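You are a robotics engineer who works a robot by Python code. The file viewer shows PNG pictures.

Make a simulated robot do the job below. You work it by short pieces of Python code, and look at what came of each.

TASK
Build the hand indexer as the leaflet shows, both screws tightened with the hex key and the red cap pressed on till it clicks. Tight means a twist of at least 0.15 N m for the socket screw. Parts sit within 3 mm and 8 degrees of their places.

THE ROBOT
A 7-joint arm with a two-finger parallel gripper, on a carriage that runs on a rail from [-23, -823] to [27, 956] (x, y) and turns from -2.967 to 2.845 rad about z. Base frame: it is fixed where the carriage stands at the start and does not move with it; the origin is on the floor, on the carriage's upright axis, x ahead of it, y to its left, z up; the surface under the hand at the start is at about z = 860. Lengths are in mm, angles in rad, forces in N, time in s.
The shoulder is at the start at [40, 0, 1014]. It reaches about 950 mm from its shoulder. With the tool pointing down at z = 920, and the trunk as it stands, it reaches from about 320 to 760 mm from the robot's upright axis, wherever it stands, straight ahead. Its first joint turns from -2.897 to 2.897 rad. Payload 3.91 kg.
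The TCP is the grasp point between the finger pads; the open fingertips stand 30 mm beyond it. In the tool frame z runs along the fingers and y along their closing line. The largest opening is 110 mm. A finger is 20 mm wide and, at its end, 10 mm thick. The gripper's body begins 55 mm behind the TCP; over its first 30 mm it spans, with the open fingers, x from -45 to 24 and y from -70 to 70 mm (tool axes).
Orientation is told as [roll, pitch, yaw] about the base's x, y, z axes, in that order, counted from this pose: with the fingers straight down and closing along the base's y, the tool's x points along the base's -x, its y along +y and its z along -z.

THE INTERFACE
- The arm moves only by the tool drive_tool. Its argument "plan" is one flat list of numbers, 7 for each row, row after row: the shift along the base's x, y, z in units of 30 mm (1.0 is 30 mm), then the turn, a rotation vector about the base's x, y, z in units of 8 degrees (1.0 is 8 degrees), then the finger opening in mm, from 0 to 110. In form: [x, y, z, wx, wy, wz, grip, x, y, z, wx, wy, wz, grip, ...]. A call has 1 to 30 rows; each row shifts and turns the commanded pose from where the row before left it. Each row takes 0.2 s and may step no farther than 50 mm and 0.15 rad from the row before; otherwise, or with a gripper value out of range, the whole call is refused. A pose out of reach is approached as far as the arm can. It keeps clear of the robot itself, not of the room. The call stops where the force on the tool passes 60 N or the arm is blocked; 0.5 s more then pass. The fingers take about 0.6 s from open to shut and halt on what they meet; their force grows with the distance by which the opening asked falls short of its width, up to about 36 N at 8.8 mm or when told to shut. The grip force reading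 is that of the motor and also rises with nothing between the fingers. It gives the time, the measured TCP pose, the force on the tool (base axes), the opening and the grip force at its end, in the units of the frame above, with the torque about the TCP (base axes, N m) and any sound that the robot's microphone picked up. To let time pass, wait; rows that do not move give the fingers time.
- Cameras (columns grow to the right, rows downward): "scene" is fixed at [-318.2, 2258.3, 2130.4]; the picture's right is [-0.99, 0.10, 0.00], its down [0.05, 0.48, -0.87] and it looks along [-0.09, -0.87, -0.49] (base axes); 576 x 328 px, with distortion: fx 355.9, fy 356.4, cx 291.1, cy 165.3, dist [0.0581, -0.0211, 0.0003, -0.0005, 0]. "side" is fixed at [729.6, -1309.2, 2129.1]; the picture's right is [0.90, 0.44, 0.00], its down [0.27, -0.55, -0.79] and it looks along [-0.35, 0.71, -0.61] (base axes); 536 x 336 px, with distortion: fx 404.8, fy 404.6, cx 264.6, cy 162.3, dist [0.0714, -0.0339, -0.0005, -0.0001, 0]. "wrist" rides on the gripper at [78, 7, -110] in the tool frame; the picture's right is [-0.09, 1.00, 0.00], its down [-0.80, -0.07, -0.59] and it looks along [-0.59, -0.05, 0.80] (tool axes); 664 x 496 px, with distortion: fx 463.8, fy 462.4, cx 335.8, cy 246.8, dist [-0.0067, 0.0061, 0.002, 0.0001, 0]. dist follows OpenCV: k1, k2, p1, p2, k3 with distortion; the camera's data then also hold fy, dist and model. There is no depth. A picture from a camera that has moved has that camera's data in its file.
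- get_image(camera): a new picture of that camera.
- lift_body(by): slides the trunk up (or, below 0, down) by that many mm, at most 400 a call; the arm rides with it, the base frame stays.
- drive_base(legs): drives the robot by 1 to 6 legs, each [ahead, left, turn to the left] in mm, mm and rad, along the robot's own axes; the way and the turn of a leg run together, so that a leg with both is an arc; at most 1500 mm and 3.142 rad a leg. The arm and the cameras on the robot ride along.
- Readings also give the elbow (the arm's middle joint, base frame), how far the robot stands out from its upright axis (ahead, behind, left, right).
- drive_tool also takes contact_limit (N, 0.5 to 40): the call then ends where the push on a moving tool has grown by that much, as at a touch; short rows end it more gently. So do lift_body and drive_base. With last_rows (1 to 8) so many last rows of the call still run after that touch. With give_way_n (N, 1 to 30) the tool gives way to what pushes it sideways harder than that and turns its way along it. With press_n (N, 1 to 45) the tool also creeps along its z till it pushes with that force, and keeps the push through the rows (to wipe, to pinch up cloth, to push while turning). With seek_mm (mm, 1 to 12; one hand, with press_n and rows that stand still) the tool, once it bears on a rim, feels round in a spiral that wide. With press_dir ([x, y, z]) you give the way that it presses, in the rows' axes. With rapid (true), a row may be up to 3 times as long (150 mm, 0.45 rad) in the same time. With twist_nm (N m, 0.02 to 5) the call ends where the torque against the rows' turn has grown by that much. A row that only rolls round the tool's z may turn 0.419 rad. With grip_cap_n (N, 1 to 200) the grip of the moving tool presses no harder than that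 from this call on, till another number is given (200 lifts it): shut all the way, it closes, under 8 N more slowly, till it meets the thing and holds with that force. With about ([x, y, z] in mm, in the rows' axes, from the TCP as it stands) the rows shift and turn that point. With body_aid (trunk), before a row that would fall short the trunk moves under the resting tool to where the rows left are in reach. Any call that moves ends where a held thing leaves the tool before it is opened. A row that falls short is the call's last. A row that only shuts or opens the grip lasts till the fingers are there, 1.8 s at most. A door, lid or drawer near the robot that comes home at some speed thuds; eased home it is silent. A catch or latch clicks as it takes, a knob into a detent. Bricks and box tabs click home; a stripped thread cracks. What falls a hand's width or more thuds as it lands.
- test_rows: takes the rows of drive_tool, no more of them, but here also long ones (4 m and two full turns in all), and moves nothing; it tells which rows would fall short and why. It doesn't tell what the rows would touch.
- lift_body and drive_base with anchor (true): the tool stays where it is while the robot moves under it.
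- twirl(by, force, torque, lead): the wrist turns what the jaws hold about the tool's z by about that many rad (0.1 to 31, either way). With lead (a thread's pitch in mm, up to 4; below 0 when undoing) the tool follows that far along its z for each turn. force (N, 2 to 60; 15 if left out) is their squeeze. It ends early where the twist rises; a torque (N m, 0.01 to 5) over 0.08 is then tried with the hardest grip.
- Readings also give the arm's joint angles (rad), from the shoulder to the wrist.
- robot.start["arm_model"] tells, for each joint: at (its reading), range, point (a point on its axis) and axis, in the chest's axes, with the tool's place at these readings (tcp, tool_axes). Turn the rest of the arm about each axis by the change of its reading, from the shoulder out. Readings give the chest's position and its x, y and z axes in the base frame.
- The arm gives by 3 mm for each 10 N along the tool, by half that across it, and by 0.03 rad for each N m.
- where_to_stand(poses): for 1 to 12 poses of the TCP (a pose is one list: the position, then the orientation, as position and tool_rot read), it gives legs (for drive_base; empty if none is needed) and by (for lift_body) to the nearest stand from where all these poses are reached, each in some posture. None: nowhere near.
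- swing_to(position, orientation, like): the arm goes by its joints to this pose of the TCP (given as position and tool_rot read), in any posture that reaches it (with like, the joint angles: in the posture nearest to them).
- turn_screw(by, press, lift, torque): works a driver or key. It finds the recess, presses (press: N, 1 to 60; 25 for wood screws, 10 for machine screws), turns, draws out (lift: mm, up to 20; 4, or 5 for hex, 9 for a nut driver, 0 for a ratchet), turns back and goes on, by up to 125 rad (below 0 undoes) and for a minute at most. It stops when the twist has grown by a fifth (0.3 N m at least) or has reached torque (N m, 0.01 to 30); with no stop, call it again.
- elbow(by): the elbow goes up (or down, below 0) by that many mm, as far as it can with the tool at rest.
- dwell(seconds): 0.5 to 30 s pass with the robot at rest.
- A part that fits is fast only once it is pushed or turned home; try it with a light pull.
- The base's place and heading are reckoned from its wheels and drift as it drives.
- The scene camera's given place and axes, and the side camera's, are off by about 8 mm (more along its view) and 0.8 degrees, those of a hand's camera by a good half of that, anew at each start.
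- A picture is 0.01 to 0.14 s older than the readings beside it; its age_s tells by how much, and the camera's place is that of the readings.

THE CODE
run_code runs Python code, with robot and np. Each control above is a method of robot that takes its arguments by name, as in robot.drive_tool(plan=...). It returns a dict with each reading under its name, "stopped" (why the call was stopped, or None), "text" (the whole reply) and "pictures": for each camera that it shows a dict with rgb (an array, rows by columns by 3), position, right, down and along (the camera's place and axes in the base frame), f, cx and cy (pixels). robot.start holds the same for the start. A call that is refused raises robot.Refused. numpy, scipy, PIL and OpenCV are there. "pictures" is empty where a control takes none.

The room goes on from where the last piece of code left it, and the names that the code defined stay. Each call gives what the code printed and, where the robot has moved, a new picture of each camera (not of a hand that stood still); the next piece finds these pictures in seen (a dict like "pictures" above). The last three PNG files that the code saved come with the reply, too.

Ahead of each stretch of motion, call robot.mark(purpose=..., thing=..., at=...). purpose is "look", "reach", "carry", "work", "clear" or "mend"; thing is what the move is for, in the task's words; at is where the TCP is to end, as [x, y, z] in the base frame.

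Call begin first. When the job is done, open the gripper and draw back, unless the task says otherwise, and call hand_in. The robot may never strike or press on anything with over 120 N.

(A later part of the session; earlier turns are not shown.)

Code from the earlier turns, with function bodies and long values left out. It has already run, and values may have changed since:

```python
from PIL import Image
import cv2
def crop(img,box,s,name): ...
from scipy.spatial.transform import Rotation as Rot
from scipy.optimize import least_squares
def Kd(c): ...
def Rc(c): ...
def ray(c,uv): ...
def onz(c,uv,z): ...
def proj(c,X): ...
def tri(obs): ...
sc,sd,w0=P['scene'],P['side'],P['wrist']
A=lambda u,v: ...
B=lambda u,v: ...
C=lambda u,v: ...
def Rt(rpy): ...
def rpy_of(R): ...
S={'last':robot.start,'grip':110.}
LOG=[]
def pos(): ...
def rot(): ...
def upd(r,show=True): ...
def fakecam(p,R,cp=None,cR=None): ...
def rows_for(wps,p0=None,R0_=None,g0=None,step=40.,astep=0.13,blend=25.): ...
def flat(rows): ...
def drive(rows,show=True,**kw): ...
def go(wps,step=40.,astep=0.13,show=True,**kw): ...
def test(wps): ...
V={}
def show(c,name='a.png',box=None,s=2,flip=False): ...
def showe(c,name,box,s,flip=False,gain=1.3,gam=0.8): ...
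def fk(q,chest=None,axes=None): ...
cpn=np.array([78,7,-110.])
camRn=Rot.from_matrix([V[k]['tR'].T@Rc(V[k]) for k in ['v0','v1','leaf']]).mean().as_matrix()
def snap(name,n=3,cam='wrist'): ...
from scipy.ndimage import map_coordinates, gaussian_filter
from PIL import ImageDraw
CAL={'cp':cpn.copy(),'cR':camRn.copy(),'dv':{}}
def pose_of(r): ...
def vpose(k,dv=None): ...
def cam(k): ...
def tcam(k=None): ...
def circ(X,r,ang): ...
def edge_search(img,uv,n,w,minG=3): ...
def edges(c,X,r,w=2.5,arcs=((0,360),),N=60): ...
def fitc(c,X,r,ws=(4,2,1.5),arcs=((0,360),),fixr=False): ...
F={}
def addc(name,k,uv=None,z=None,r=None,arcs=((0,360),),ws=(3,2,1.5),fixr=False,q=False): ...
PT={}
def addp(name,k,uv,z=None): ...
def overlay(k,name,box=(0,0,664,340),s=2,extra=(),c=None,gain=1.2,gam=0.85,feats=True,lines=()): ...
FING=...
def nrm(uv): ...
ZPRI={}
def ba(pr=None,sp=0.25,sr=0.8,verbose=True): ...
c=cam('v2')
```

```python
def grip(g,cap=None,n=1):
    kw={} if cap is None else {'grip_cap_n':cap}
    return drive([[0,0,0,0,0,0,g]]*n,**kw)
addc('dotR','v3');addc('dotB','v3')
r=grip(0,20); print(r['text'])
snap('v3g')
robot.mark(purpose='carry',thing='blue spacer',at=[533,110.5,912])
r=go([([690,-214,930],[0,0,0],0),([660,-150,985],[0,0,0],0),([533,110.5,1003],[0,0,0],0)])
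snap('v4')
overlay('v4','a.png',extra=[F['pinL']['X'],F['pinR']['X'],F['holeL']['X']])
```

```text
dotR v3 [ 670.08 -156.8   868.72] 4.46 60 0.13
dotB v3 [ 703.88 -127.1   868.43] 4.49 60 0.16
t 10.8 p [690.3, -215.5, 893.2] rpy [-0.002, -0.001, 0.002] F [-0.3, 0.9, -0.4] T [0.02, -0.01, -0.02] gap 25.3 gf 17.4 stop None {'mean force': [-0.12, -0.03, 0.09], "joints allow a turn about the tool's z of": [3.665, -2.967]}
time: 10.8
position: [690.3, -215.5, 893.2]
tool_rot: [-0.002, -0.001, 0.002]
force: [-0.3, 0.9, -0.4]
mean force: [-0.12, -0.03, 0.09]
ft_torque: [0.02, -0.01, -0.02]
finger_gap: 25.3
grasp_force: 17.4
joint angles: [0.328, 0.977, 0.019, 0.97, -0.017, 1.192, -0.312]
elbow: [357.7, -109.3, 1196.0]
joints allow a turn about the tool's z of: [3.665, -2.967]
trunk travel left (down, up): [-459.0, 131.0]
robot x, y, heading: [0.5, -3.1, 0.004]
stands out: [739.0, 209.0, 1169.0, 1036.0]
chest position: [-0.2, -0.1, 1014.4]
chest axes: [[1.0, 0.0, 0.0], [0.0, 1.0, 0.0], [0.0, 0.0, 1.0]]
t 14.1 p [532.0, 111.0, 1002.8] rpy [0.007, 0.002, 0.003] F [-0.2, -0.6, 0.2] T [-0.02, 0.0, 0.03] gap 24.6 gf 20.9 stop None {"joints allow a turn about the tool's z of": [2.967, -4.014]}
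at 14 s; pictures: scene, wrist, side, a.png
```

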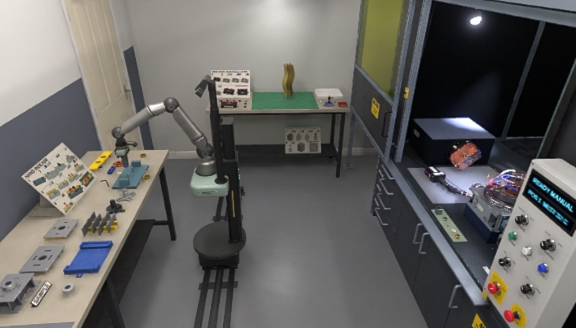

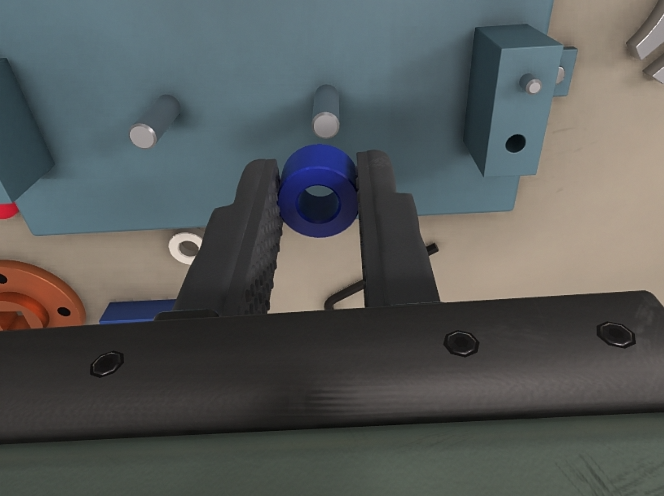

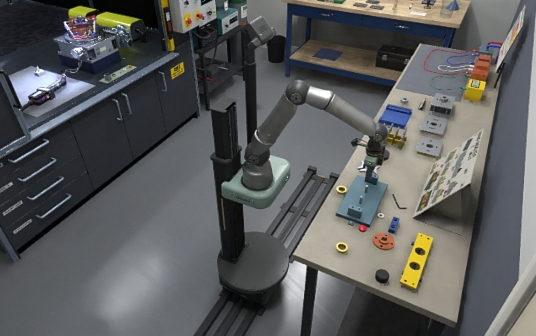

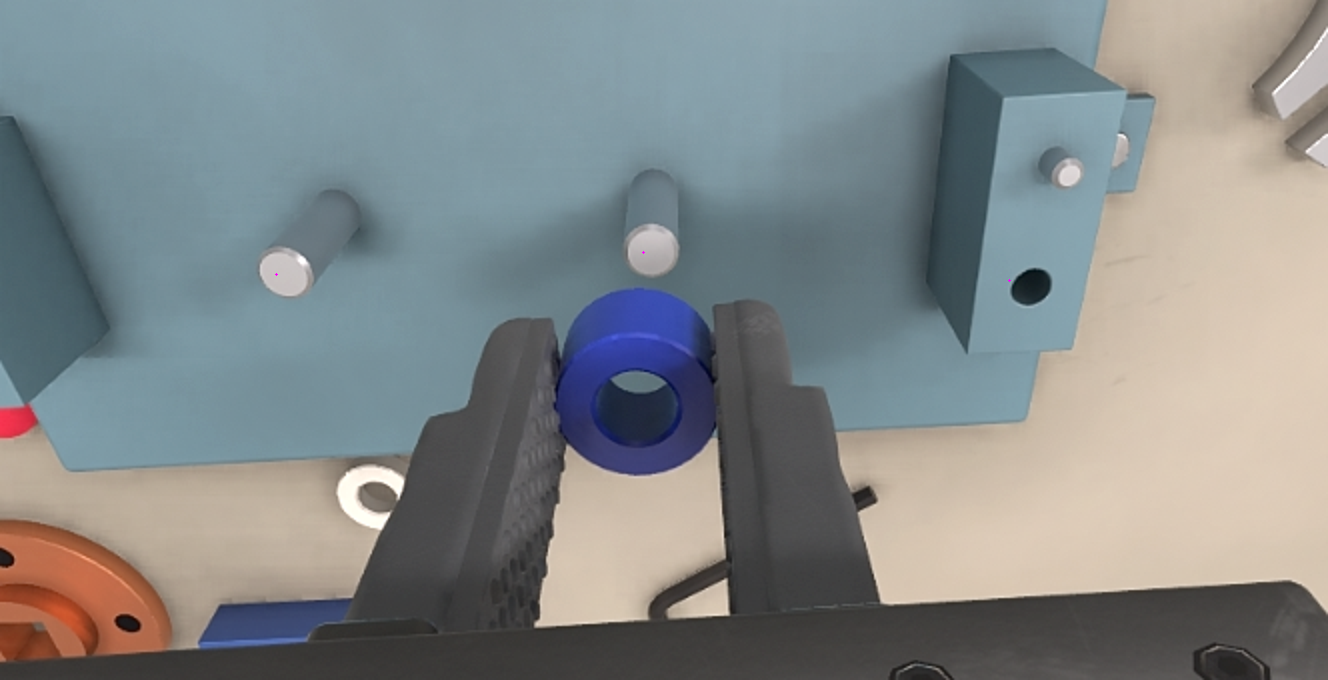

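```python
addc('pinL','v4',C(651,250),ws=(1.5,1.2,1));addc('pinR','v4',C(285,273),ws=(1.5,1.2,1));addc('holeL','v4',C(1031,286));addc('dotL','v4',C(127,623))
addc('dowL','v4',C(1068,175),931,2.4,ws=(1.2,1,1));addc('dowL','v1',C(965,42),ws=(1.2,1,1))
addc('dowR','v0',C(886,249),931,2.4,ws=(1.2,1,1));addc('dowR','v1',C(327,167),ws=(1.2,1,1))
addc('white','v1',C(540,289),866,12.7);addc('white','v4',C(373,496),arcs=((-220,20),))
addp('cR','v0',C(813,331),880);addp('cR','v1',C(349,263));addp('cR','v4',C(70,471))
addp('cL','v1',C(963,226),880);addp('cL','v4',C(1026,421))
del F['blue']['obs']['v0']
ba()
ba(sp=0.6,sr=1.2)
for k in ['v0','v1','leaf','v2','v3','v3g','v4']:
    c=V[k]; p,R=fk(c['r']['joint angles'],c['r']['chest position'],c['r']['chest axes'])
    print(k,'camdev',c['position']-c['tp']-c['tR']@cpn,1000*Rot.from_matrix(Rc(c)@camRn.T@c['tR'].T).as_rotvec(),'fkdev',p-c['tp'],1000*Rot.from_matrix(R@c['tR'].T).as_rotvec(),'dv',CAL['dv'].get(k))
overlay('v4','a.png',(250,70,400,250),6)
```

```text
pinL v4 [532.97 112.13 920.53] 4.98 48 0.12
pinR v4 [530.96  32.49 920.33] 4.98 59 0.12
holeL v4 [546.66 193.2  923.  ] 4.25 60 0.12
dotL v4 [674.53 -91.18 868.46] 4.48 60 0.12
dowL v4 [520.3  194.26 931.  ] 2.01 60 0.08
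dowL v1 [520.31 192.75 931.  ] 1.94 60 0.11
dowR v0 [543.79 -50.92 931.  ] 2.06 55 0.11
dowR v1 [543.37 -50.52 931.  ] 2.52 60 0.52
white v1 [628.79  10.93 866.  ] 12.76 59 0.16
white v4 [629.67  12.09 866.  ] 13.02 30 0.17
cam [-4.82  5.25  2.43  1.36  5.33  0.36  9.71  0.67] sd [0.36 0.21 0.61 1.13 1.09 0.9 ] cost 107.2
  v2 [-0.06 -0.06 -0.56 -0.14  0.17 -0.06]
  v3 [ 0.16  0.2   0.35  0.34 -0.07 -0.33]
  v4 [ 0.05 -0.56 -0.11 -0.39  0.23 -0.43]
 big res {('knob', 'v0'): np.float64(0.35), ('dowR', 'v1'): np.float64(0.59), ('cR', 'v1'): np.float64(0.42)}
  dotF [ 641.29 -122.15  866.75] 4.42 [0.55 0.31 0.92]
  dotL [674.77 -92.16 867.65] 4.49 [0.4  0.29 0.68]
  dotR [ 670.47 -156.23  867.91] 4.49 [0.41 0.24 0.78]
  dotB [ 704.72 -126.19  867.48] 4.52 [0.45 0.29 0.76]
  pinR [531.11  31.72 919.64] 5.0 [0.39 0.25 0.7 ]
  pinL [533.14 111.58 920.01] 5.0 [0.42 0.25 0.78]
  holeR [517.01 -49.83 921.09] 4.23 [0.39 0.25 0.76]
  holeL [547.22 193.03 922.  ] 4.26 [0.59 0.42 1.19]
  blue [ 691.51 -214.78  875.21] 12.65 [0.6  0.21 1.09]
  knob [ 705.5  -299.04  886.  ] 23.18 [0.81 0.68 1.43]
  dowL [520.44 193.78 930.9 ] 2.0 [0.55 0.48 1.32]
  dowR [543.99 -50.29 929.7 ] 2.27 [0.4  0.25 0.75]
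  white [628.41  12.17 867.37] 12.83 [0.56 0.37 0.91]
  cR [602.69 -73.33 877.95]
  cL [609.54 213.7  879.37]
cam [-4.8   5.4   2.5   2.21  4.99  0.77  9.71  0.67] sd [0.43 0.3  0.62 1.74 1.99 1.4 ] cost 85.4
  v2 [ 0.02 -0.   -0.82 -0.02  0.17 -0.02]
  v3 [ 0.2   0.18  0.45  0.11 -0.06 -0.33]
  v4 [ 0.06 -0.79 -0.04 -0.29  0.42 -0.34]
 big res {('dowR', 'v1'): np.float64(0.59), ('cR', 'v1'): np.float64(0.51)}
  dotF [ 640.96 -122.32  867.47] 4.38 [0.68 0.44 1.06]
  dotL [674.74 -92.49 867.89] 4.48 [0.56 0.45 0.82]
  dotR [ 670.43 -156.34  868.18] 4.47 [0.57 0.41 0.91]
  dotB [ 704.55 -126.44  867.82] 4.51 [0.62 0.45 0.9 ]
  pinR [531.11  31.48 919.79] 5.0 [0.51 0.41 0.84]
  pinL [533.22 111.33 919.97] 5.01 [0.57 0.43 0.99]
  holeR [516.93 -50.01 921.51] 4.23 [0.49 0.4  0.88]
  holeL [547.37 192.86 921.79] 4.26 [0.77 0.62 1.44]
  blue [ 691.22 -214.73  875.87] 12.59 [0.76 0.42 1.28]
  knob [ 705.9  -299.39  885.28] 23.19 [1.03 0.88 1.67]
  dowL [520.59 193.66 930.58] 2.0 [0.72 0.67 1.56]
  dowR [543.9  -50.48 930.08] 2.27 [0.5  0.38 0.86]
  white [628.49  11.8  867.42] 12.84 [0.7  0.51 1.03]
  cR [602.61 -73.56 878.27]
  cL [609.68 213.45 879.23]
v0 camdev [-1.4  -0.5  -1.59] [-1.69  0.81 -0.05] fkdev [-0.44 -0.09 -0.13] [ 0.22 -1.18 -1.3 ] dv [-0.27  0.22 -0.18  0.07  0.23 -0.27]
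v1 camdev [ 1.6  -0.1  -0.49] [ 0.33  0.13 -0.51] fkdev [-0.16 -0.34 -0.21] [-1.28  1.03 -2.27] dv [-0.01  0.38  0.58 -0.16 -0.49  0.89]
leaf camdev [-0.42  0.28 -2.35] [ 0.92 -0.91  1.17] fkdev [-0.15  0.37 -0.48] [ 0.57 -2.78  0.53] dv None
v2 camdev [ 0.94  0.14 -2.21] [1.67 1.02 0.09] fkdev [-0.46 -1.07 -1.48] [ 0.96 -0.15 -0.75] dv [ 0.02 -0.   -0.82 -0.02  0.17 -0.02]
v3 camdev [0.4  0.46 0.32] [-0.53 -1.11 -0.77] fkdev [-0.05  0.46  0.43] [-0.38 -1.55 -1.15] dv [ 0.2   0.18  0.45  0.11 -0.06 -0.33]
v3g camdev [0.52 0.14 0.39] [ 1.45  0.49 -0.77] fkdev [0.24 0.24 0.33] [ 1.   -1.45 -1.14] dv None
v4 camdev [1.6 0.4 0.4] [-0.18  2.26 -2.73] fkdev [ 0.08 -0.37 -0.22] [-0.46  1.3  -0.38] dv [ 0.06 -0.79 -0.04 -0.29  0.42 -0.34]
at 14 s; pictures: a.png
```

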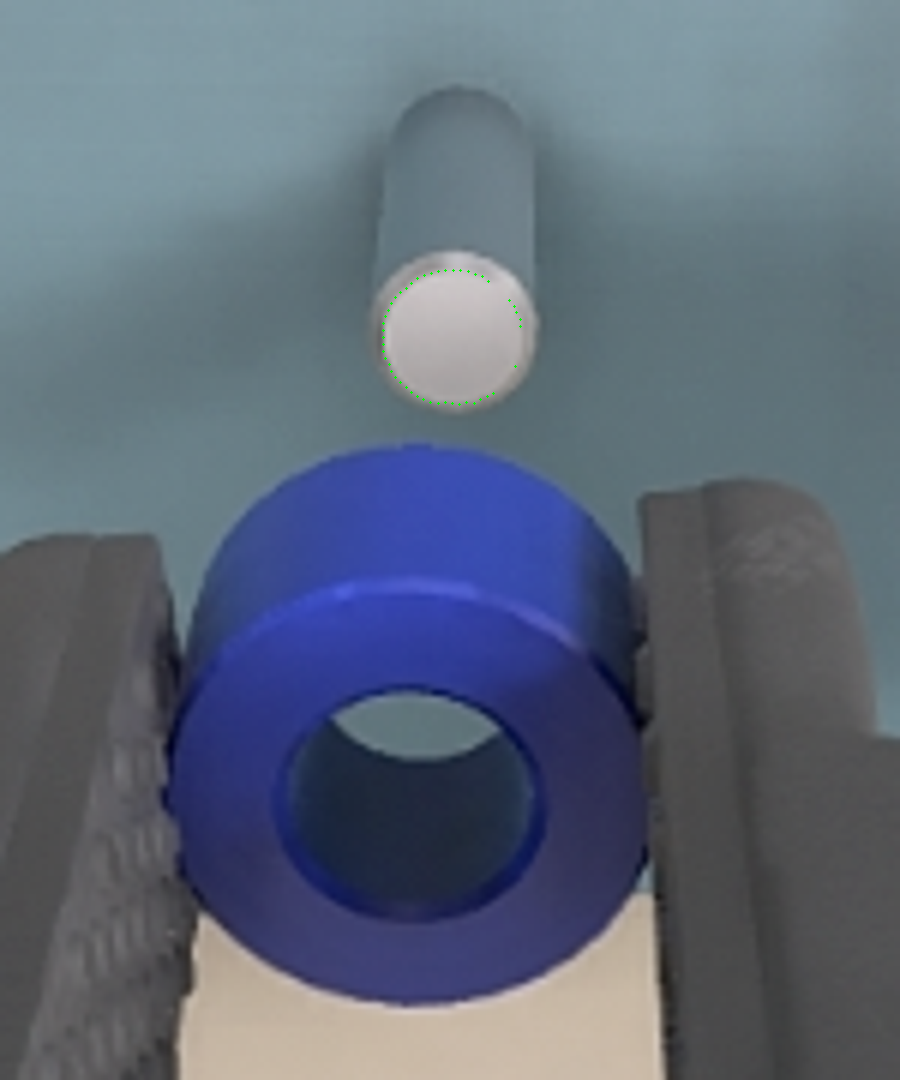

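```python
def pose_of(r):
    p,R=fk(r['joint angles'],r['chest position'],r['chest axes'])
    R2=Rt(r['tool_rot']); p2=np.array(r['position'],float)
    return p2*0.35+p*0.65, Rot.from_matrix([R,R2]).mean().as_matrix()
for k in V: V[k].pop('pp',None)
def pos(): return pose_of(S['last'])[0]
def rot(): return pose_of(S['last'])[1]
def upd(r,show=True):
    S['last']=r; LOG.append({k:v for k,v in r.items() if k!='pictures'})
    if show: print('t',r['time'],'p',pos(),'rpy(mrad)',np.round(1000*rpy_of(rot())),'F',r['force'],'T',r['ft_torque'],'gap',r['finger_gap'],'gf',r['grasp_force'],'stop',r['stopped'],{k:r[k] for k in r if k not in robot.start and 'joints allow' not in k})
    return r
addc('dowR','v1',C(327,167),931,2.0,ws=(1,0.8),fixr=True)
ba(['pinL','pinR','blue','white'],sp=0.35,sr=0.9)
c=tcam('v4')
print(fitc(c,[0,0,16.5],12.7,arcs=((110,250),),fixr=True)[:2], fitc(c,[0,0,32.8],13,arcs=((-60,60),),fixr=True)[:2])
robot.mark(purpose='carry',thing='blue spacer',at=[532.6,111.7,913])
r=go([([532.6,111.7,957],[0,0,0],0)],step=25)
snap('v5'); overlay('v5','a.png',(250,70,400,250),6,extra=[circ(F['pinL']['X'],5,np.linspace(0,6.28,30)),circ(F['pinL']['X']-[0,0,42],6,np.linspace(0,6.28,30))])
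```

```text
dowR v1 [543.83 -50.82 931.  ] 2.0 44 0.12
cam [-4.79  5.31  2.48  1.44  4.97  1.02  9.71  0.67] sd [0.38 0.24 0.61 1.33 1.36 1.08] cost 65.5
  v2 [ 0.03  0.23 -0.38  0.1   0.09 -0.01]
  v3 [ 0.08 -0.06  0.17  0.06 -0.03 -0.22]
  v4 [ 0.05 -0.6  -0.09 -0.31  0.28 -0.42]
 big res {('cR', 'v1'): np.float64(0.45)}
  pinR [531.09  31.58 919.64] 5.0 [0.42 0.3  0.73]
  pinL [533.19 111.42 919.97] 5.0 [0.46 0.3  0.83]
  blue [ 691.13 -214.83  875.68] 12.6 [0.64 0.27 1.14]
  white [628.39  11.95 867.37] 12.83 [0.6  0.41 0.94]
(array([-0.4 ,  0.01, 16.5 ]), 12.7) (array([-0.53, -0.04, 32.8 ]), 13)
t 15.4 p [534.16 112.24 957.4 ] rpy(mrad) [-4. -4. -7.] F [0.9, -0.6, -0.7] T [0.0, 0.03, 0.02] gap 24.6 gf 20.9 stop None {}
at 15 s; pictures: scene, wrist, side, a.png
```

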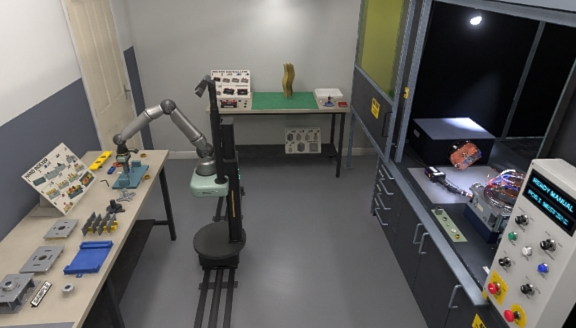

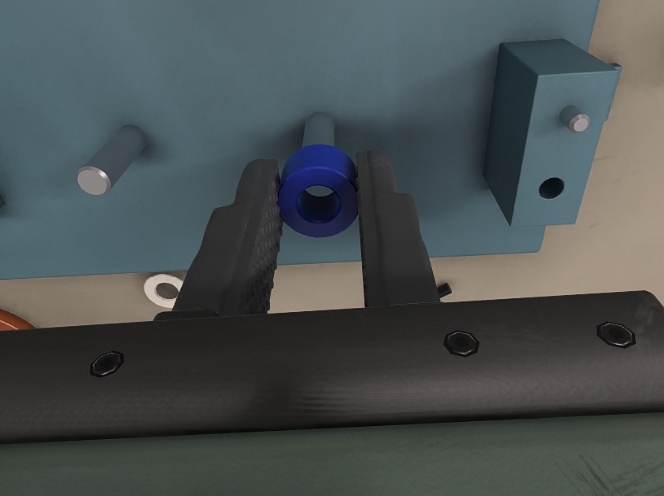

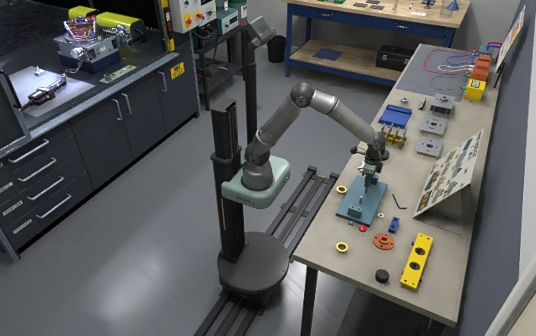

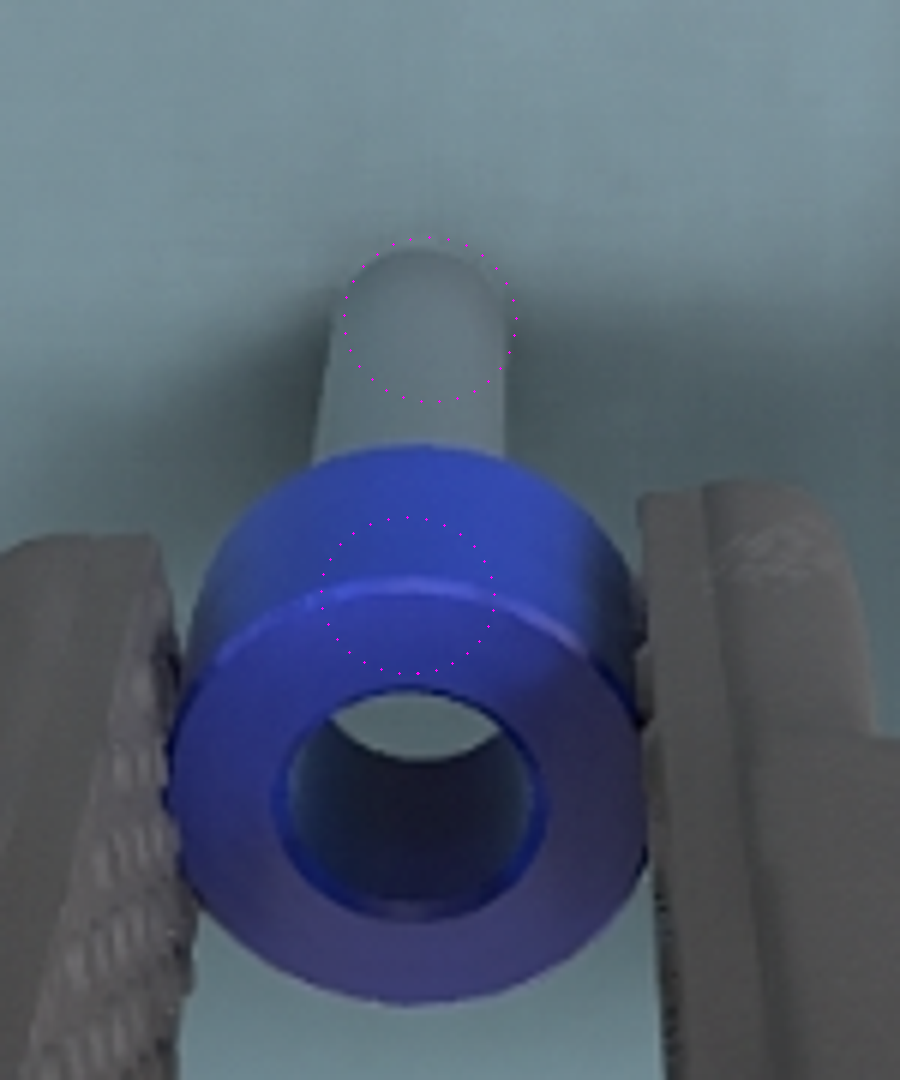

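```python
# rebuild the commanded pose
cp,cR=pose_of(robot.start)
tg=[([520,80,1190],[0,0,0],robot.start,0),([585,280,1215],[0,-0.53,0.04],LOG[0],0),([690,-220,950],[0,0,0],LOG[1],0),([690.8,-214.9,894],[0,0,0],LOG[2],0),([533,110.5,1003],[0,0,0],LOG[4],0),([532.6,111.7,957],[0,0,0],LOG[5],1)]
for p,rp,r_,m in tg:
    p0,Rr=pose_of(r_) if m else (np.array(r_['position']),Rt(r_['tool_rot']))
    cp=cp+np.array(p)-p0; cR=Rt(rp)@Rr.T@cR; print(cp,1000*rpy_of(cR))
S['cp'],S['cR']=cp,cR
def drive(rows,show=True,**kw):
    r=None
    for i in range(0,len(rows),30):
        ch=rows[i:i+30]
        r=upd(robot.drive_tool(plan=flat(ch),**kw),show); S['grip']=ch[-1][6]
        if r['stopped'] or any(k in kw for k in ('press_n','give_way_n','about')): S['cp'],S['cR']=pos(),rot()
        else:
            for w in ch: S['cp']=S['cp']+30*np.array(w[:3]); S['cR']=Rot.from_rotvec(np.radians(8)*np.array(w[3:6])).as_matrix()@S['cR']
            if np.linalg.norm(S['cp']-pos())>4: print('  cmd off by',S['cp']-pos())
        if r['stopped']: break
    return r
def go(wps,step=40.,astep=0.13,show=True,**kw):
    return drive(rows_for(wps,S['cp'],S['cR'],step=step,astep=astep),show,**kw)
def test(wps):
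    rows=rows_for(wps,S['cp'],S['cR'],step=200,astep=0.6); t=robot.test_rows(plan=flat(rows))['text']; print(t)
addc('pinR','v5',(93,181),ws=(1.5,1.2,1));addc('holeL','v5',(551,188));addc('dowL','v5',(580.5,123),ws=(1.5,1,1));addc('white','v5',(165,290),arcs=((-220,20),))
ba(['pinL','pinR','blue','white'],sp=0.6,sr=1.0)
def held(k,Xt): p,R=vpose(k); return p+R@np.array(Xt)
print('spacer bottom',held('v5',[-0.5,0,33.4]),'pin',F['pinL']['X'])
for k in CAL['dv']: print(k,CAL['dv'][k],V[k]['r']['joint angles'])
```

```text
[ 519.71   79.94 1189.92] [ 0.11 -0.59 -0.65]
[ 585.01  278.44 1215.92] [  -0.92 -531.6    38.09]
[ 689.91 -219.46  950.72] [ 5.14 -1.61  1.8 ]
[ 690.81 -214.76  893.22] [-0.86  1.4   0.79]
[ 533.51  111.24 1003.02] [ 1.14  2.4  -1.21]
[534.06 112.18 957.36] [-5.62 -0.27 -4.01]
pinR v5 [530.91  31.14 919.64] 4.97 59 0.12
holeL v5 [547.04 191.97 921.83] 4.26 60 0.12
dowL v5 [520.35 192.81 930.63] 2.01 60 0.14
white v5 [628.44  11.28 867.37] 12.94 29 0.17
cam [-4.83  5.47  2.49  2.56  5.17  1.03  9.71  0.67] sd [0.41 0.28 0.62 1.58 1.84 1.29] cost 67.4
  v3 [ 0.07 -0.16  0.26  0.01 -0.03 -0.2 ]
  v4 [-0.03 -0.84 -0.21 -0.63 -0.08 -0.46]
  v5 [-0.02  0.35  0.2   0.4   0.57  0.01]
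 big res {('cR', 'v1'): np.float64(0.49)}
  pinR [531.07  31.25 919.52] 4.99 [0.46 0.35 0.77]
  pinL [533.2  111.11 919.67] 5.01 [0.51 0.36 0.91]
  blue [ 690.98 -214.89  875.99] 12.58 [0.74 0.41 1.24]
  white [628.15  11.67 867.74] 12.85 [0.62 0.44 0.92]
spacer bottom [534.77 112.47 924.2 ] pin [533.2  111.11 919.67]
v0 [-0.04  0.07 -0.29  0.08  0.33  0.04] [0.202, 0.145, -0.115, 1.553, 0.019, 1.445, -0.318]
v1 [-0.03  0.37  0.46 -0.09 -0.7   0.47] [-0.11, 0.236, 0.073, 1.388, -0.016, 1.52, 0.183]
v2 [ 0.05  0.21 -0.42  0.01  0.1   0.07] [0.34, 0.935, 0.024, 0.892, -0.012, 1.314, -0.323]
v3 [ 0.07 -0.16  0.26  0.01 -0.03 -0.2 ] [0.328, 0.977, 0.019, 0.97, -0.017, 1.194, -0.312]
v4 [-0.03 -0.84 -0.21 -0.63 -0.08 -0.46] [-0.141, 0.375, 0.098, 1.719, -0.033, 1.051, 0.246]
v5 [-0.02  0.35  0.2   0.4   0.57  0.01] [-0.155, 0.431, 0.089, 1.77, -0.051, 0.939, 0.274]
at 15 s; pictures: none, as the robot has not moved
```

```python
def locate(k,names,arcs={},ws=(2,1.2,1),q=False,sp=0.7,sr=1.0):
    """fit this view's pose error against known circles"""
    for n in names: addc(n,k,arcs=arcs.get(n,((0,360),)),ws=ws,q=True)
    def fun(d):
        c=fakecam(*vpose(k,d),CAL['cp'],CAL['cR']); res=[d[:3]/np.array([sp,sp,sp*0.6]),d[3:]/sr]
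        for n in names:
            f=F[n]; Q=onz(c,f['obs'][k],f['X'][2]); s=463/((f['X']-c['position'])@c['along'])
            e=(np.linalg.norm((Q-f['X'])[:,:2],axis=1)-f['r'])*s; e-=0.7*e.mean(); res.append(e/(0.15*np.sqrt(len(e))))
        return np.concatenate(res)
    o=least_squares(fun,CAL['dv'].get(k,np.zeros(6)),diff_step=None,method='lm'); CAL['dv'][k]=o.x
    if not q: print(k,'dv',o.x,'cost',round(2*o.cost,1))
def loc2(k,names,arcs={},w0_=4):
    locate(k,names,arcs,ws=(w0_,2.5,1.5),q=True); locate(k,names,arcs,ws=(1.2,1))
def nudge(d,R=None,g=None,**kw): return go([(S['cp']+np.array(d,float),R,g)],**kw)
r=nudge([-1.5,-1.4,-2.5],[-0.002,0,-0.004])
snap('v6'); loc2('v6',['pinR','holeL','dowL'])
print('spacer bottom',held('v6',[-0.5,0,33.4]),'pin',F['pinL']['X'],r['joint angles'])
```

```text
t 15.9 p [532.84 111.26 954.35] rpy(mrad) [-4. -3. -7.] F [-0.3, -0.1, -0.8] T [0.0, 0.02, 0.01] gap 24.6 gf 20.9 stop None {}
v6 dv [-0.09 -0.23  0.14  0.04 -0.13  0.07] cost 2.9
spacer bottom [533.34 110.89 921.09] pin [533.2  111.11 919.67] [-0.154, 0.433, 0.089, 1.778, -0.051, 0.93, 0.272]
at 16 s; pictures: scene, wrist, side
```

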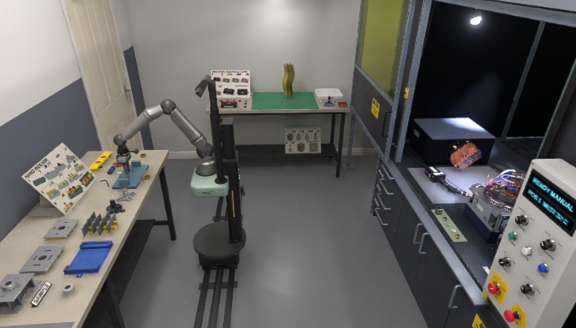

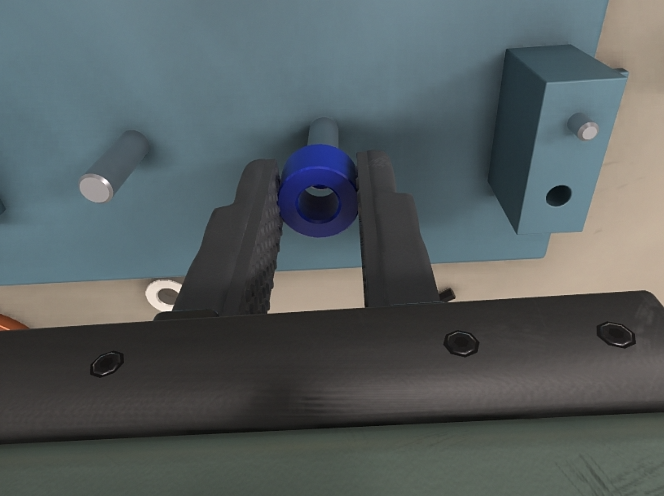

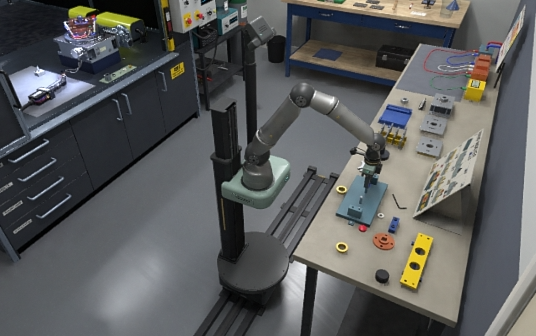

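```python
def down(dz,lim=8,fine=6,st=5,dxy=(0,0),**kw):
    g=S['grip']; rows=[]; coarse=max(dz-fine,0)
    n=int(np.ceil(coarse/st))
    rows+=[[0,0,-coarse/n/30,0,0,0,g] for _ in range(n)] if n else []
    m=int(np.ceil((dz-coarse)/1.5)); rows+=[[0,0,-(dz-coarse)/m/30,0,0,0,g] for _ in range(m)] if m else []
    rows[0][0]=dxy[0]/30; rows[0][1]=dxy[1]/30
    return drive(rows,contact_limit=lim,**kw)
r=down(45,8,fine=7.5)
```

```text
t 19.1 p [532.23 111.98 913.07] rpy(mrad) [-4. -4. -8.] F [1.4, 0.2, 0.3] T [0.02, 0.02, -0.01] gap 24.6 gf 21.0 stop stopped in row 13: the force on the tool changed by as much as was asked; the commanded pose now lies on the row's line, as far along as the tool got {'stopped in row 13': "the force on the tool changed by as much as was asked; the commanded pose now lies on the row's line, as far along as the tool got"}
at 19 s; pictures: scene, wrist, side
```

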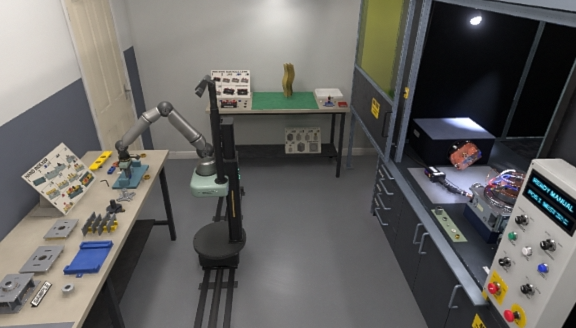

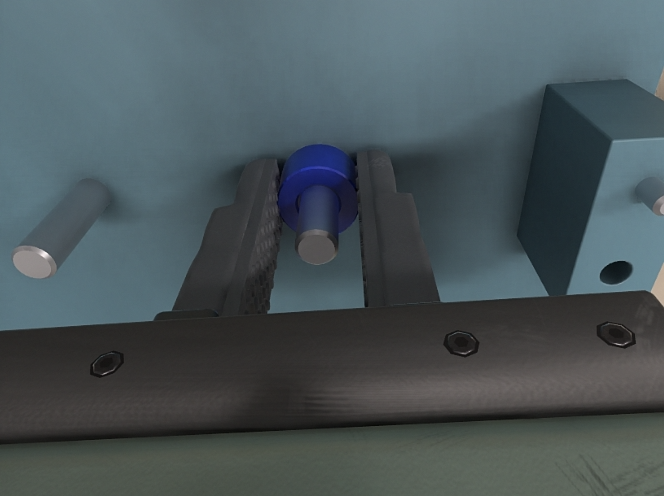

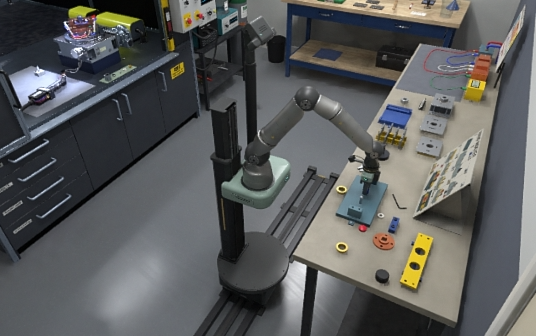

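```python
import re
S['cp']=np.array([532.56,110.78,913.07]);S['cR']=Rt([-0.002,0,-0.004])
def drive(rows,show=True,**kw):
    r=None
    for i in range(0,len(rows),30):
        ch=rows[i:i+30]
        r=upd(robot.drive_tool(plan=flat(ch),**kw),show); S['grip']=ch[-1][6]
        m=re.search(r'stopped in row (\d+)',r['stopped'] or '')
        def app(w,f=1.): S['cp']=S['cp']+f*30*np.array(w[:3]); S['cR']=Rot.from_rotvec(f*np.radians(8)*np.array(w[3:6])).as_matrix()@S['cR']
        if any(k in kw for k in ('press_n','give_way_n','about')) or (r['stopped'] and not (m and "row's line" in r['stopped'])): S['cp'],S['cR']=pos(),rot()
        elif r['stopped']:
            n=int(m.group(1))
            for w in ch[:n-1]: app(w)
            d=30*np.array(ch[n-1][:3]); S['grip']=ch[n-1][6]
            if d@d>1e-6: app(ch[n-1],(pos()-S['cp'])@d/(d@d))
        else:
            for w in ch: app(w)
            if np.linalg.norm(S['cp']-pos())>3: print('  cmd off by',S['cp']-pos())
        if r['stopped']: break
    return r
def upd(r,show=True):
    S['last']=r; LOG.append({k:v for k,v in r.items() if k!='pictures'})
    if show: print('t',r['time'],'p',pos(),'rpy(mrad)',np.round(1000*rpy_of(rot())),'F',r['force'],'T',r['ft_torque'],'gap',r['finger_gap'],'gf',r['grasp_force'],'stop',r['stopped'],{k:r[k] for k in r if k not in robot.start and 'joints allow' not in k and 'stopped in' not in k})
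    return r
snap('v7'); loc2('v7',['pinR','holeL','pinL'],w0_=2)
robot.mark(purpose='clear',thing='blue spacer',at=[533,111,965])
grip(40)
robot.mark(purpose='reach',thing='white washer',at=[628.2,11.7,891.5])
r=go([([533,111,962],[0,0,0],40),([560,85,975],None,40),([628.2,11.7,965],None,40)])
snap('v8'); addc('white','v8'); 
overlay('v8','a.png')
```

```text
v7 dv [ 0.03 -1.09 -0.05  0.17 -0.    0.3 ] cost 9.6
t 19.4 p [531.81 111.2  912.69] rpy(mrad) [-4. -3. -8.] F [-0.4, -0.4, 0.2] T [0.03, -0.01, 0.0] gap 40.5 gf 0.1 stop None {'mean force': [0.26, 0.49, 0.44]}
t 21.4 p [628.97  10.93 964.69] rpy(mrad) [-2. -1.  0.] F [0.3, 0.1, 0.2] T [0.01, -0.01, 0.02] gap 40.5 gf 0.2 stop None {}
white v8 [628.12  11.43 867.74] 12.79 50 0.21
at 21 s; pictures: scene, wrist, side, a.png
```

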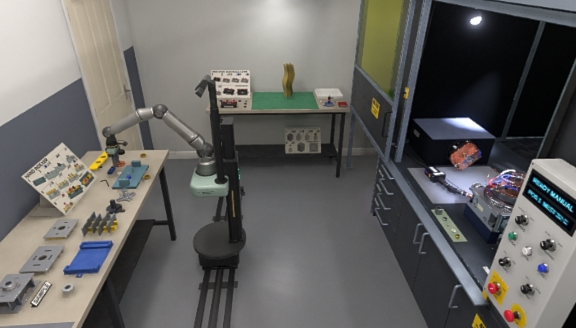

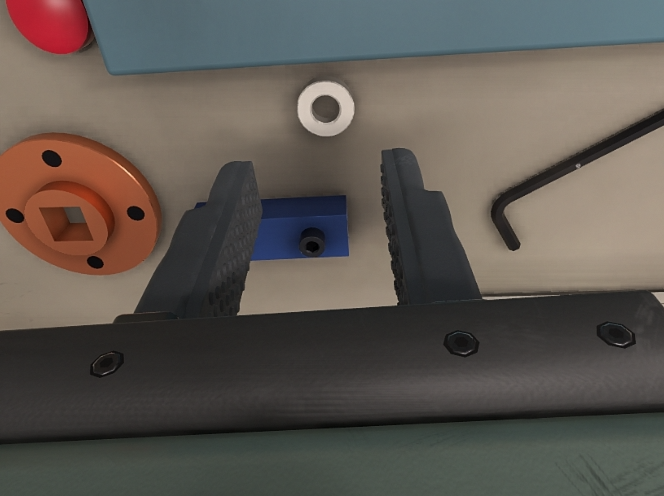

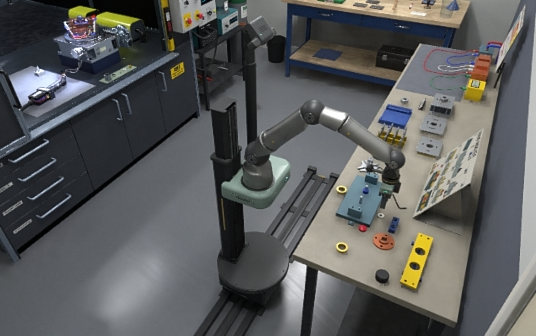

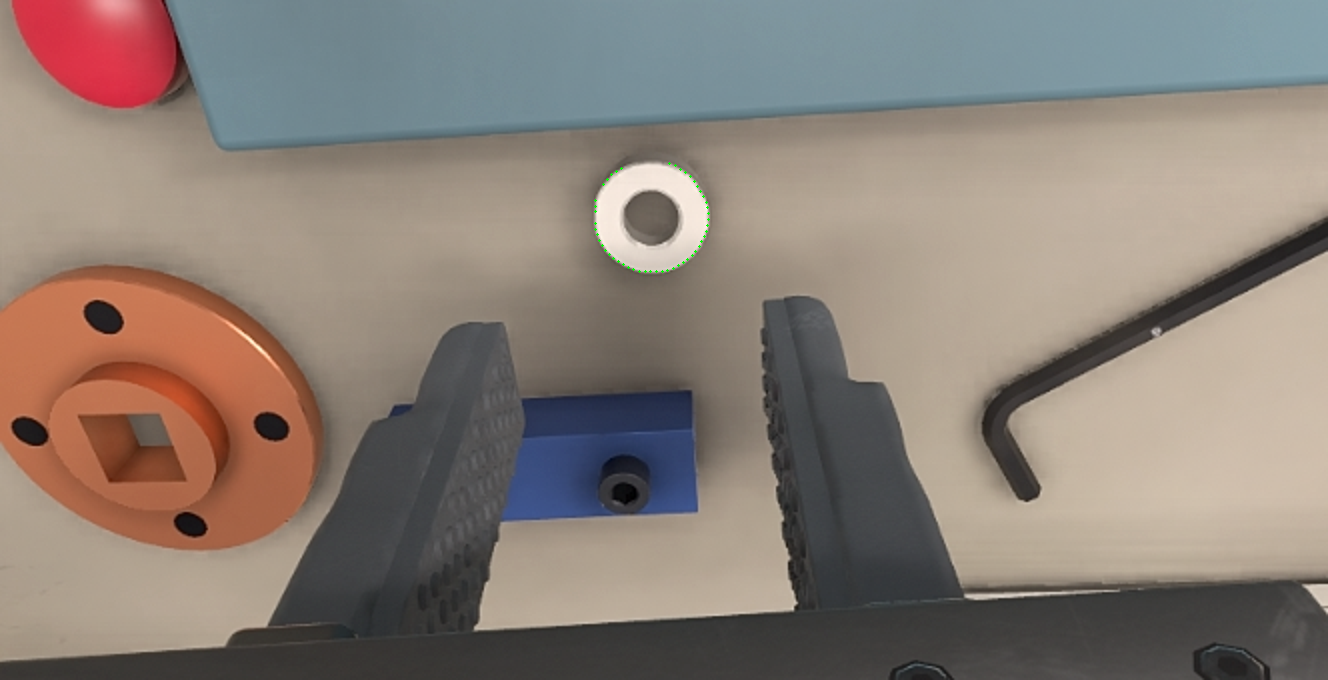

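```python
loc2('v8',['dotF','dotL','dotR','dotB','white'])
r=go([([628.1,11.6,892.3],[0,0,0],38)],step=25)
grip(0,20); zg=pos()[2]
snap('v9')
robot.mark(purpose='carry',thing='white washer',at=[531,31.2,912])
r=go([([628,12,940],None,0),([600,18,972],None,0),([545,29,972],None,0),([531.1,31.2,958],None,0)],step=35)
snap('v10'); c=tcam('v10')
Xw=fitc(c,[0,0,zg-868],12.8,arcs=((-60,60),(120,240)))[:2]; print(Xw, fitc(c,[0,0,zg-868],6.4)[:2])
overlay('v10','a.png',extra=[F[n]['X'] for n in F])
```

```text
v8 dv [-0.03  0.38  0.36 -0.94 -0.23 -0.25] cost 22.3
t 22.9 p [628.07  11.25 892.77] rpy(mrad) [-3. -4.  0.] F [0.4, 0.9, 0.2] T [-0.01, 0.04, 0.0] gap 37.2 gf 0.1 stop None {}
t 23.9 p [627.66  11.21 892.21] rpy(mrad) [-3. -3.  0.] F [-0.6, 1.2, 0.2] T [-0.01, -0.02, -0.02] gap 25.0 gf 17.6 stop None {'mean force': [0.1, 0.1, -0.01]}
t 26.0 p [530.31  31.56 959.65] rpy(mrad) [-3. -3. -0.] F [0.2, -0.3, -0.1] T [-0.01, -0.02, 0.0] gap 25.0 gf 17.4 stop None {}
(array([-0.08, -0.05, 24.21]), np.float64(12.870815780435825)) (array([ 0.32,  0.12, 24.21]), np.float64(6.399334129012292))
at 26 s; pictures: scene, wrist, side, a.png
```

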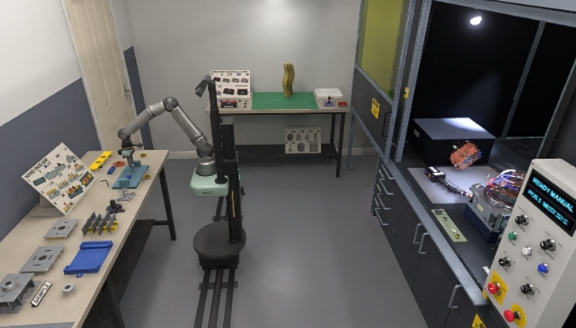

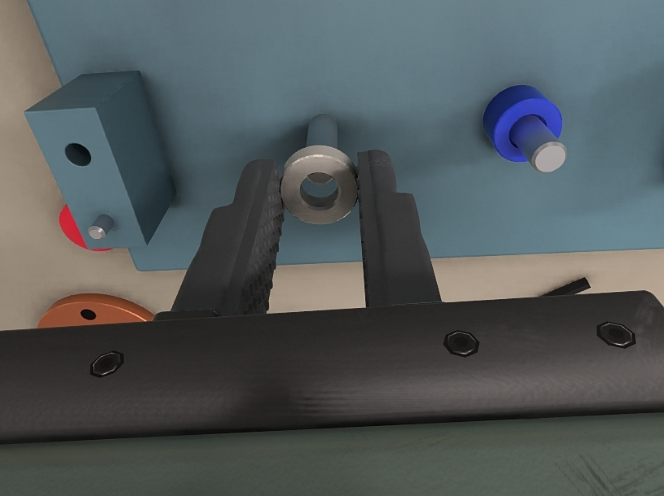

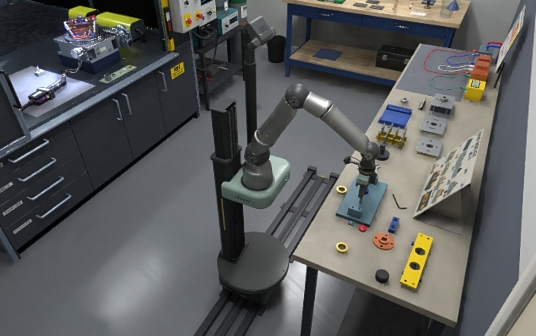

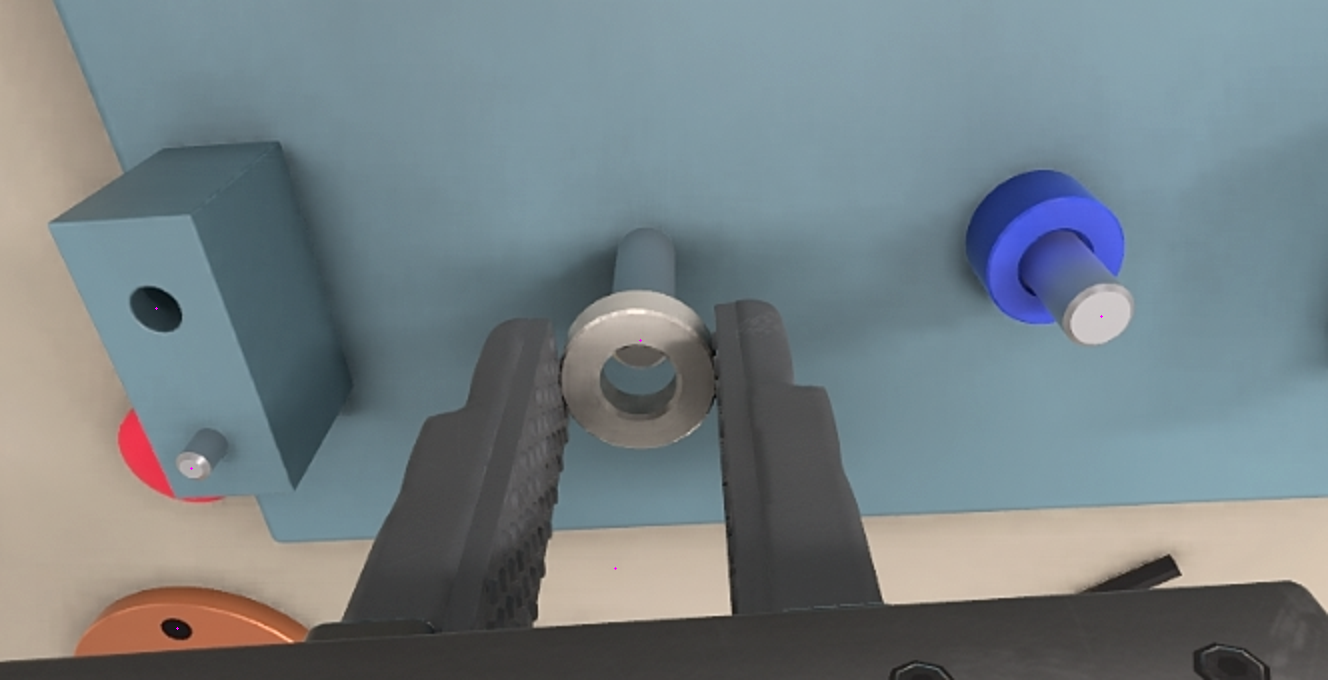

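```python
loc2('v10',['pinL','holeR','dowR','dotL'],w0_=2.5)
ba(['pinL','pinR','holeR','holeL','dowR','dowL'],sp=0.5,sr=1.0)
print(held('v10',[-0.1,0,32.3]),S['cp'])
```

```text
v10 dv [-0.21  0.24  0.03 -0.97 -1.39  0.67] cost 7.8
cam [-4.84  5.44  2.49  2.32  5.25  1.1   9.7   0.67] sd [0.38 0.23 0.61 1.19 1.44 1.05] cost 103.8
  v7 [ 0.09 -0.92 -0.12 -0.07  0.12  0.17]
  v8 [ 0.07  0.28  0.18  0.04 -0.04 -0.13]
  v10 [-0.22  0.35  0.11 -0.47 -0.76  0.74]
 big res {('cR', 'v1'): np.float64(0.54)}
  pinR [531.07  31.42 919.47] 4.99 [0.38 0.23 0.68]
  pinL [533.23 111.3  919.71] 5.05 [0.41 0.22 0.71]
  holeR [516.82 -50.1  921.38] 4.26 [0.39 0.25 0.7 ]
  holeL [547.68 192.98 920.88] 4.28 [0.47 0.31 0.78]
  dowL [520.73 193.73 929.98] 2.02 [0.46 0.36 0.85]
  dowR [543.72 -50.81 930.72] 2.03 [0.4  0.24 0.69]
[530.32  31.8  927.46] [531.1  31.2 958. ]
at 26 s; pictures: none, as the robot has not moved
```

```python
r=down(49,8,fine=7.5,dxy=(0.3,-0.1))
print(S['cp'])
for p,y in [([524,450,925],0),([524,450,925],-0.8),([524,450,1020],0)]:
    test([([531,31,1000],None,None),(p,[0,0,y],None)])
```

```text
t 29.6 p [530.51  31.08 911.91] rpy(mrad) [-2. -3. -0.] F [-0.6, 0.7, 0.5] T [-0.02, 0.02, -0.02] gap 25.0 gf 17.7 stop stopped in row 14: the force on the tool changed by as much as was asked; the commanded pose now lies on the row's line, as far along as the tool got {}
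[531.4   31.1  911.91]
every row is in reach
every row is in reach
every row is in reach
at 30 s; pictures: scene, wrist, side
```

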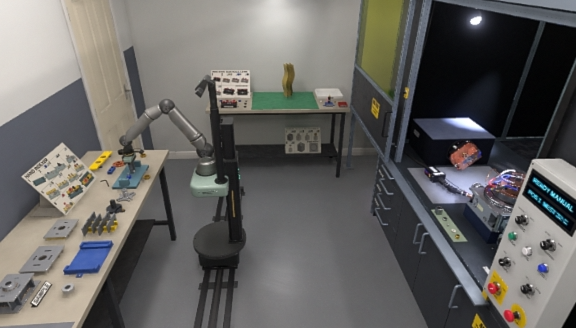

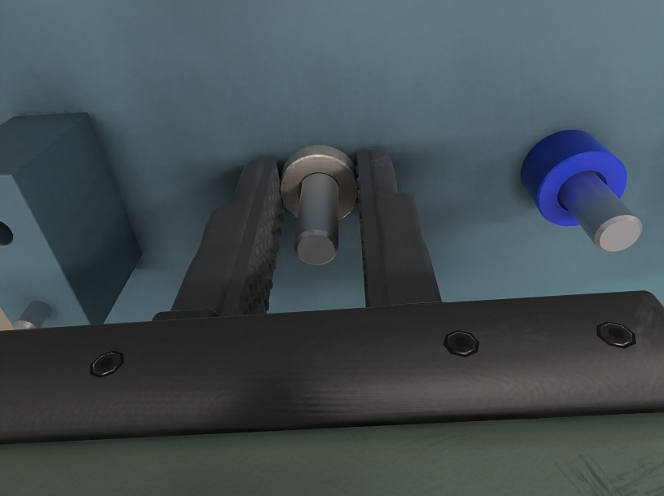

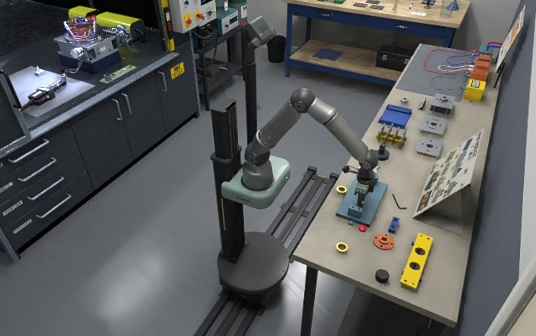

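```python
Sb=lambda u,v:(330+(u+.5)/12-.5,135+(v+.5)/12-.5); Sc=lambda u,v:(330+(u+.5)/12-.5,205+(v+.5)/12-.5)
kp=[('pinR',Sb(377,742)),('pinL',Sb(442,612)),('holeR',Sb(274,866)),('holeL',Sb(541,494)),('white',Sb(610,963)),('dotF',Sc(551,390)),('dotL',Sc(673,364)),('dotB',Sc(741,467)),('dotR',Sc(618,492)),('blue',Sc(638,626)),('knob',Sc(629,832))]
def sidecam(x):
    c=dict(V['side0']); M=Rot.from_rotvec(x[3:]/1000).as_matrix()@Rc(sd); c['right'],c['down'],c['along']=M.T; c['position']=sd['position']+x[:3]; return c
o=least_squares(lambda x:np.r_[(proj(sidecam(x),np.array([F[n]['X'] for n,_ in kp]))-np.array([u for _,u in kp])).ravel()/0.3,x[:3]/10,x[3:]/14],np.zeros(6)); SD=sidecam(o.x); print(o.x,2*o.cost)
print('driver disc',onz(SD,Sb(614,228),876),'top',[onz(SD,Sb(638,120),z) for z in (925,935)],'crank',onz(SD,Sb(495,168),877))
print('star top',[onz(SD,Sb(490,285),z) for z in (915,925)],'ring2',onz(SD,Sb(138,650),875),'ring1',onz(SD,Sc(144,500),875),'cap',onz(SD,Sc(393,275),870))
print('bridge',onz(SD,[Sc(1065,333),Sc(1243,402),Sc(1033,1000),Sc(838,915),Sc(1081,556),Sc(1017,732)],885))
```

```text
[ 4.03 -4.08  0.11 -8.2  -0.81  3.22] 6.7637469586623915
driver disc [525.18 435.44 876.  ] top [array([523.89, 446.5 , 925.  ]), array([525.64, 431.89, 935.  ])] crank [469.14 454.58 877.  ]
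star top [array([496.27, 320.89, 915.  ]), array([498.22, 307.43, 925.  ])] ring2 [427.85  89.7  875.  ] ring1 [ 534.16 -234.81  875.  ] cap [579.46 -96.6  870.  ]
bridge [[ 788.38  -36.36  885.  ]
 [ 845.36  -41.33  885.  ]
 [ 824.87 -306.94  885.  ]
 [ 768.41 -302.98  885.  ]
 [ 809.34 -131.33  885.  ]
 [ 803.64 -210.88  885.  ]]
at 30 s; pictures: none, as the robot has not moved
```

```python
D=np.radians
wp=[([531.3,31.2,965],None,40),([530,90,1000],[0,0,D(-12)],50),([525,435,1020],[0,0,D(-109)],64)]
test(wp+[([525,435,930],None,None)])
robot.mark(purpose='clear',thing='white washer',at=[531,31,965])
grip(40)
robot.mark(purpose='reach',thing='black driver wheel',at=[525,435,935])
r=go(wp,astep=0.14)
snap('v11'); overlay('v11','a.png',gain=1.5,gam=0.7); print(r['joint angles'])
```

```text
every row is in reach
t 29.9 p [530.47  31.72 911.91] rpy(mrad) [-2. -3.  1.] F [-0.7, -0.5, 0.2] T [-0.03, -0.02, -0.03] gap 40.0 gf 0.0 stop None {'mean force': [-0.1, -0.09, -0.23]}
t 34.2 p [ 525.69  435.17 1019.  ] rpy(mrad) [    2.    -5. -1906.] F [0.1, -0.6, -0.4] T [0.0, -0.01, 0.03] gap 63.9 gf 0.0 stop None {}
[-0.827, 0.78, -0.194, 1.0, 0.134, 1.375, 2.567]
at 34 s; pictures: scene, wrist, side, a.png
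```

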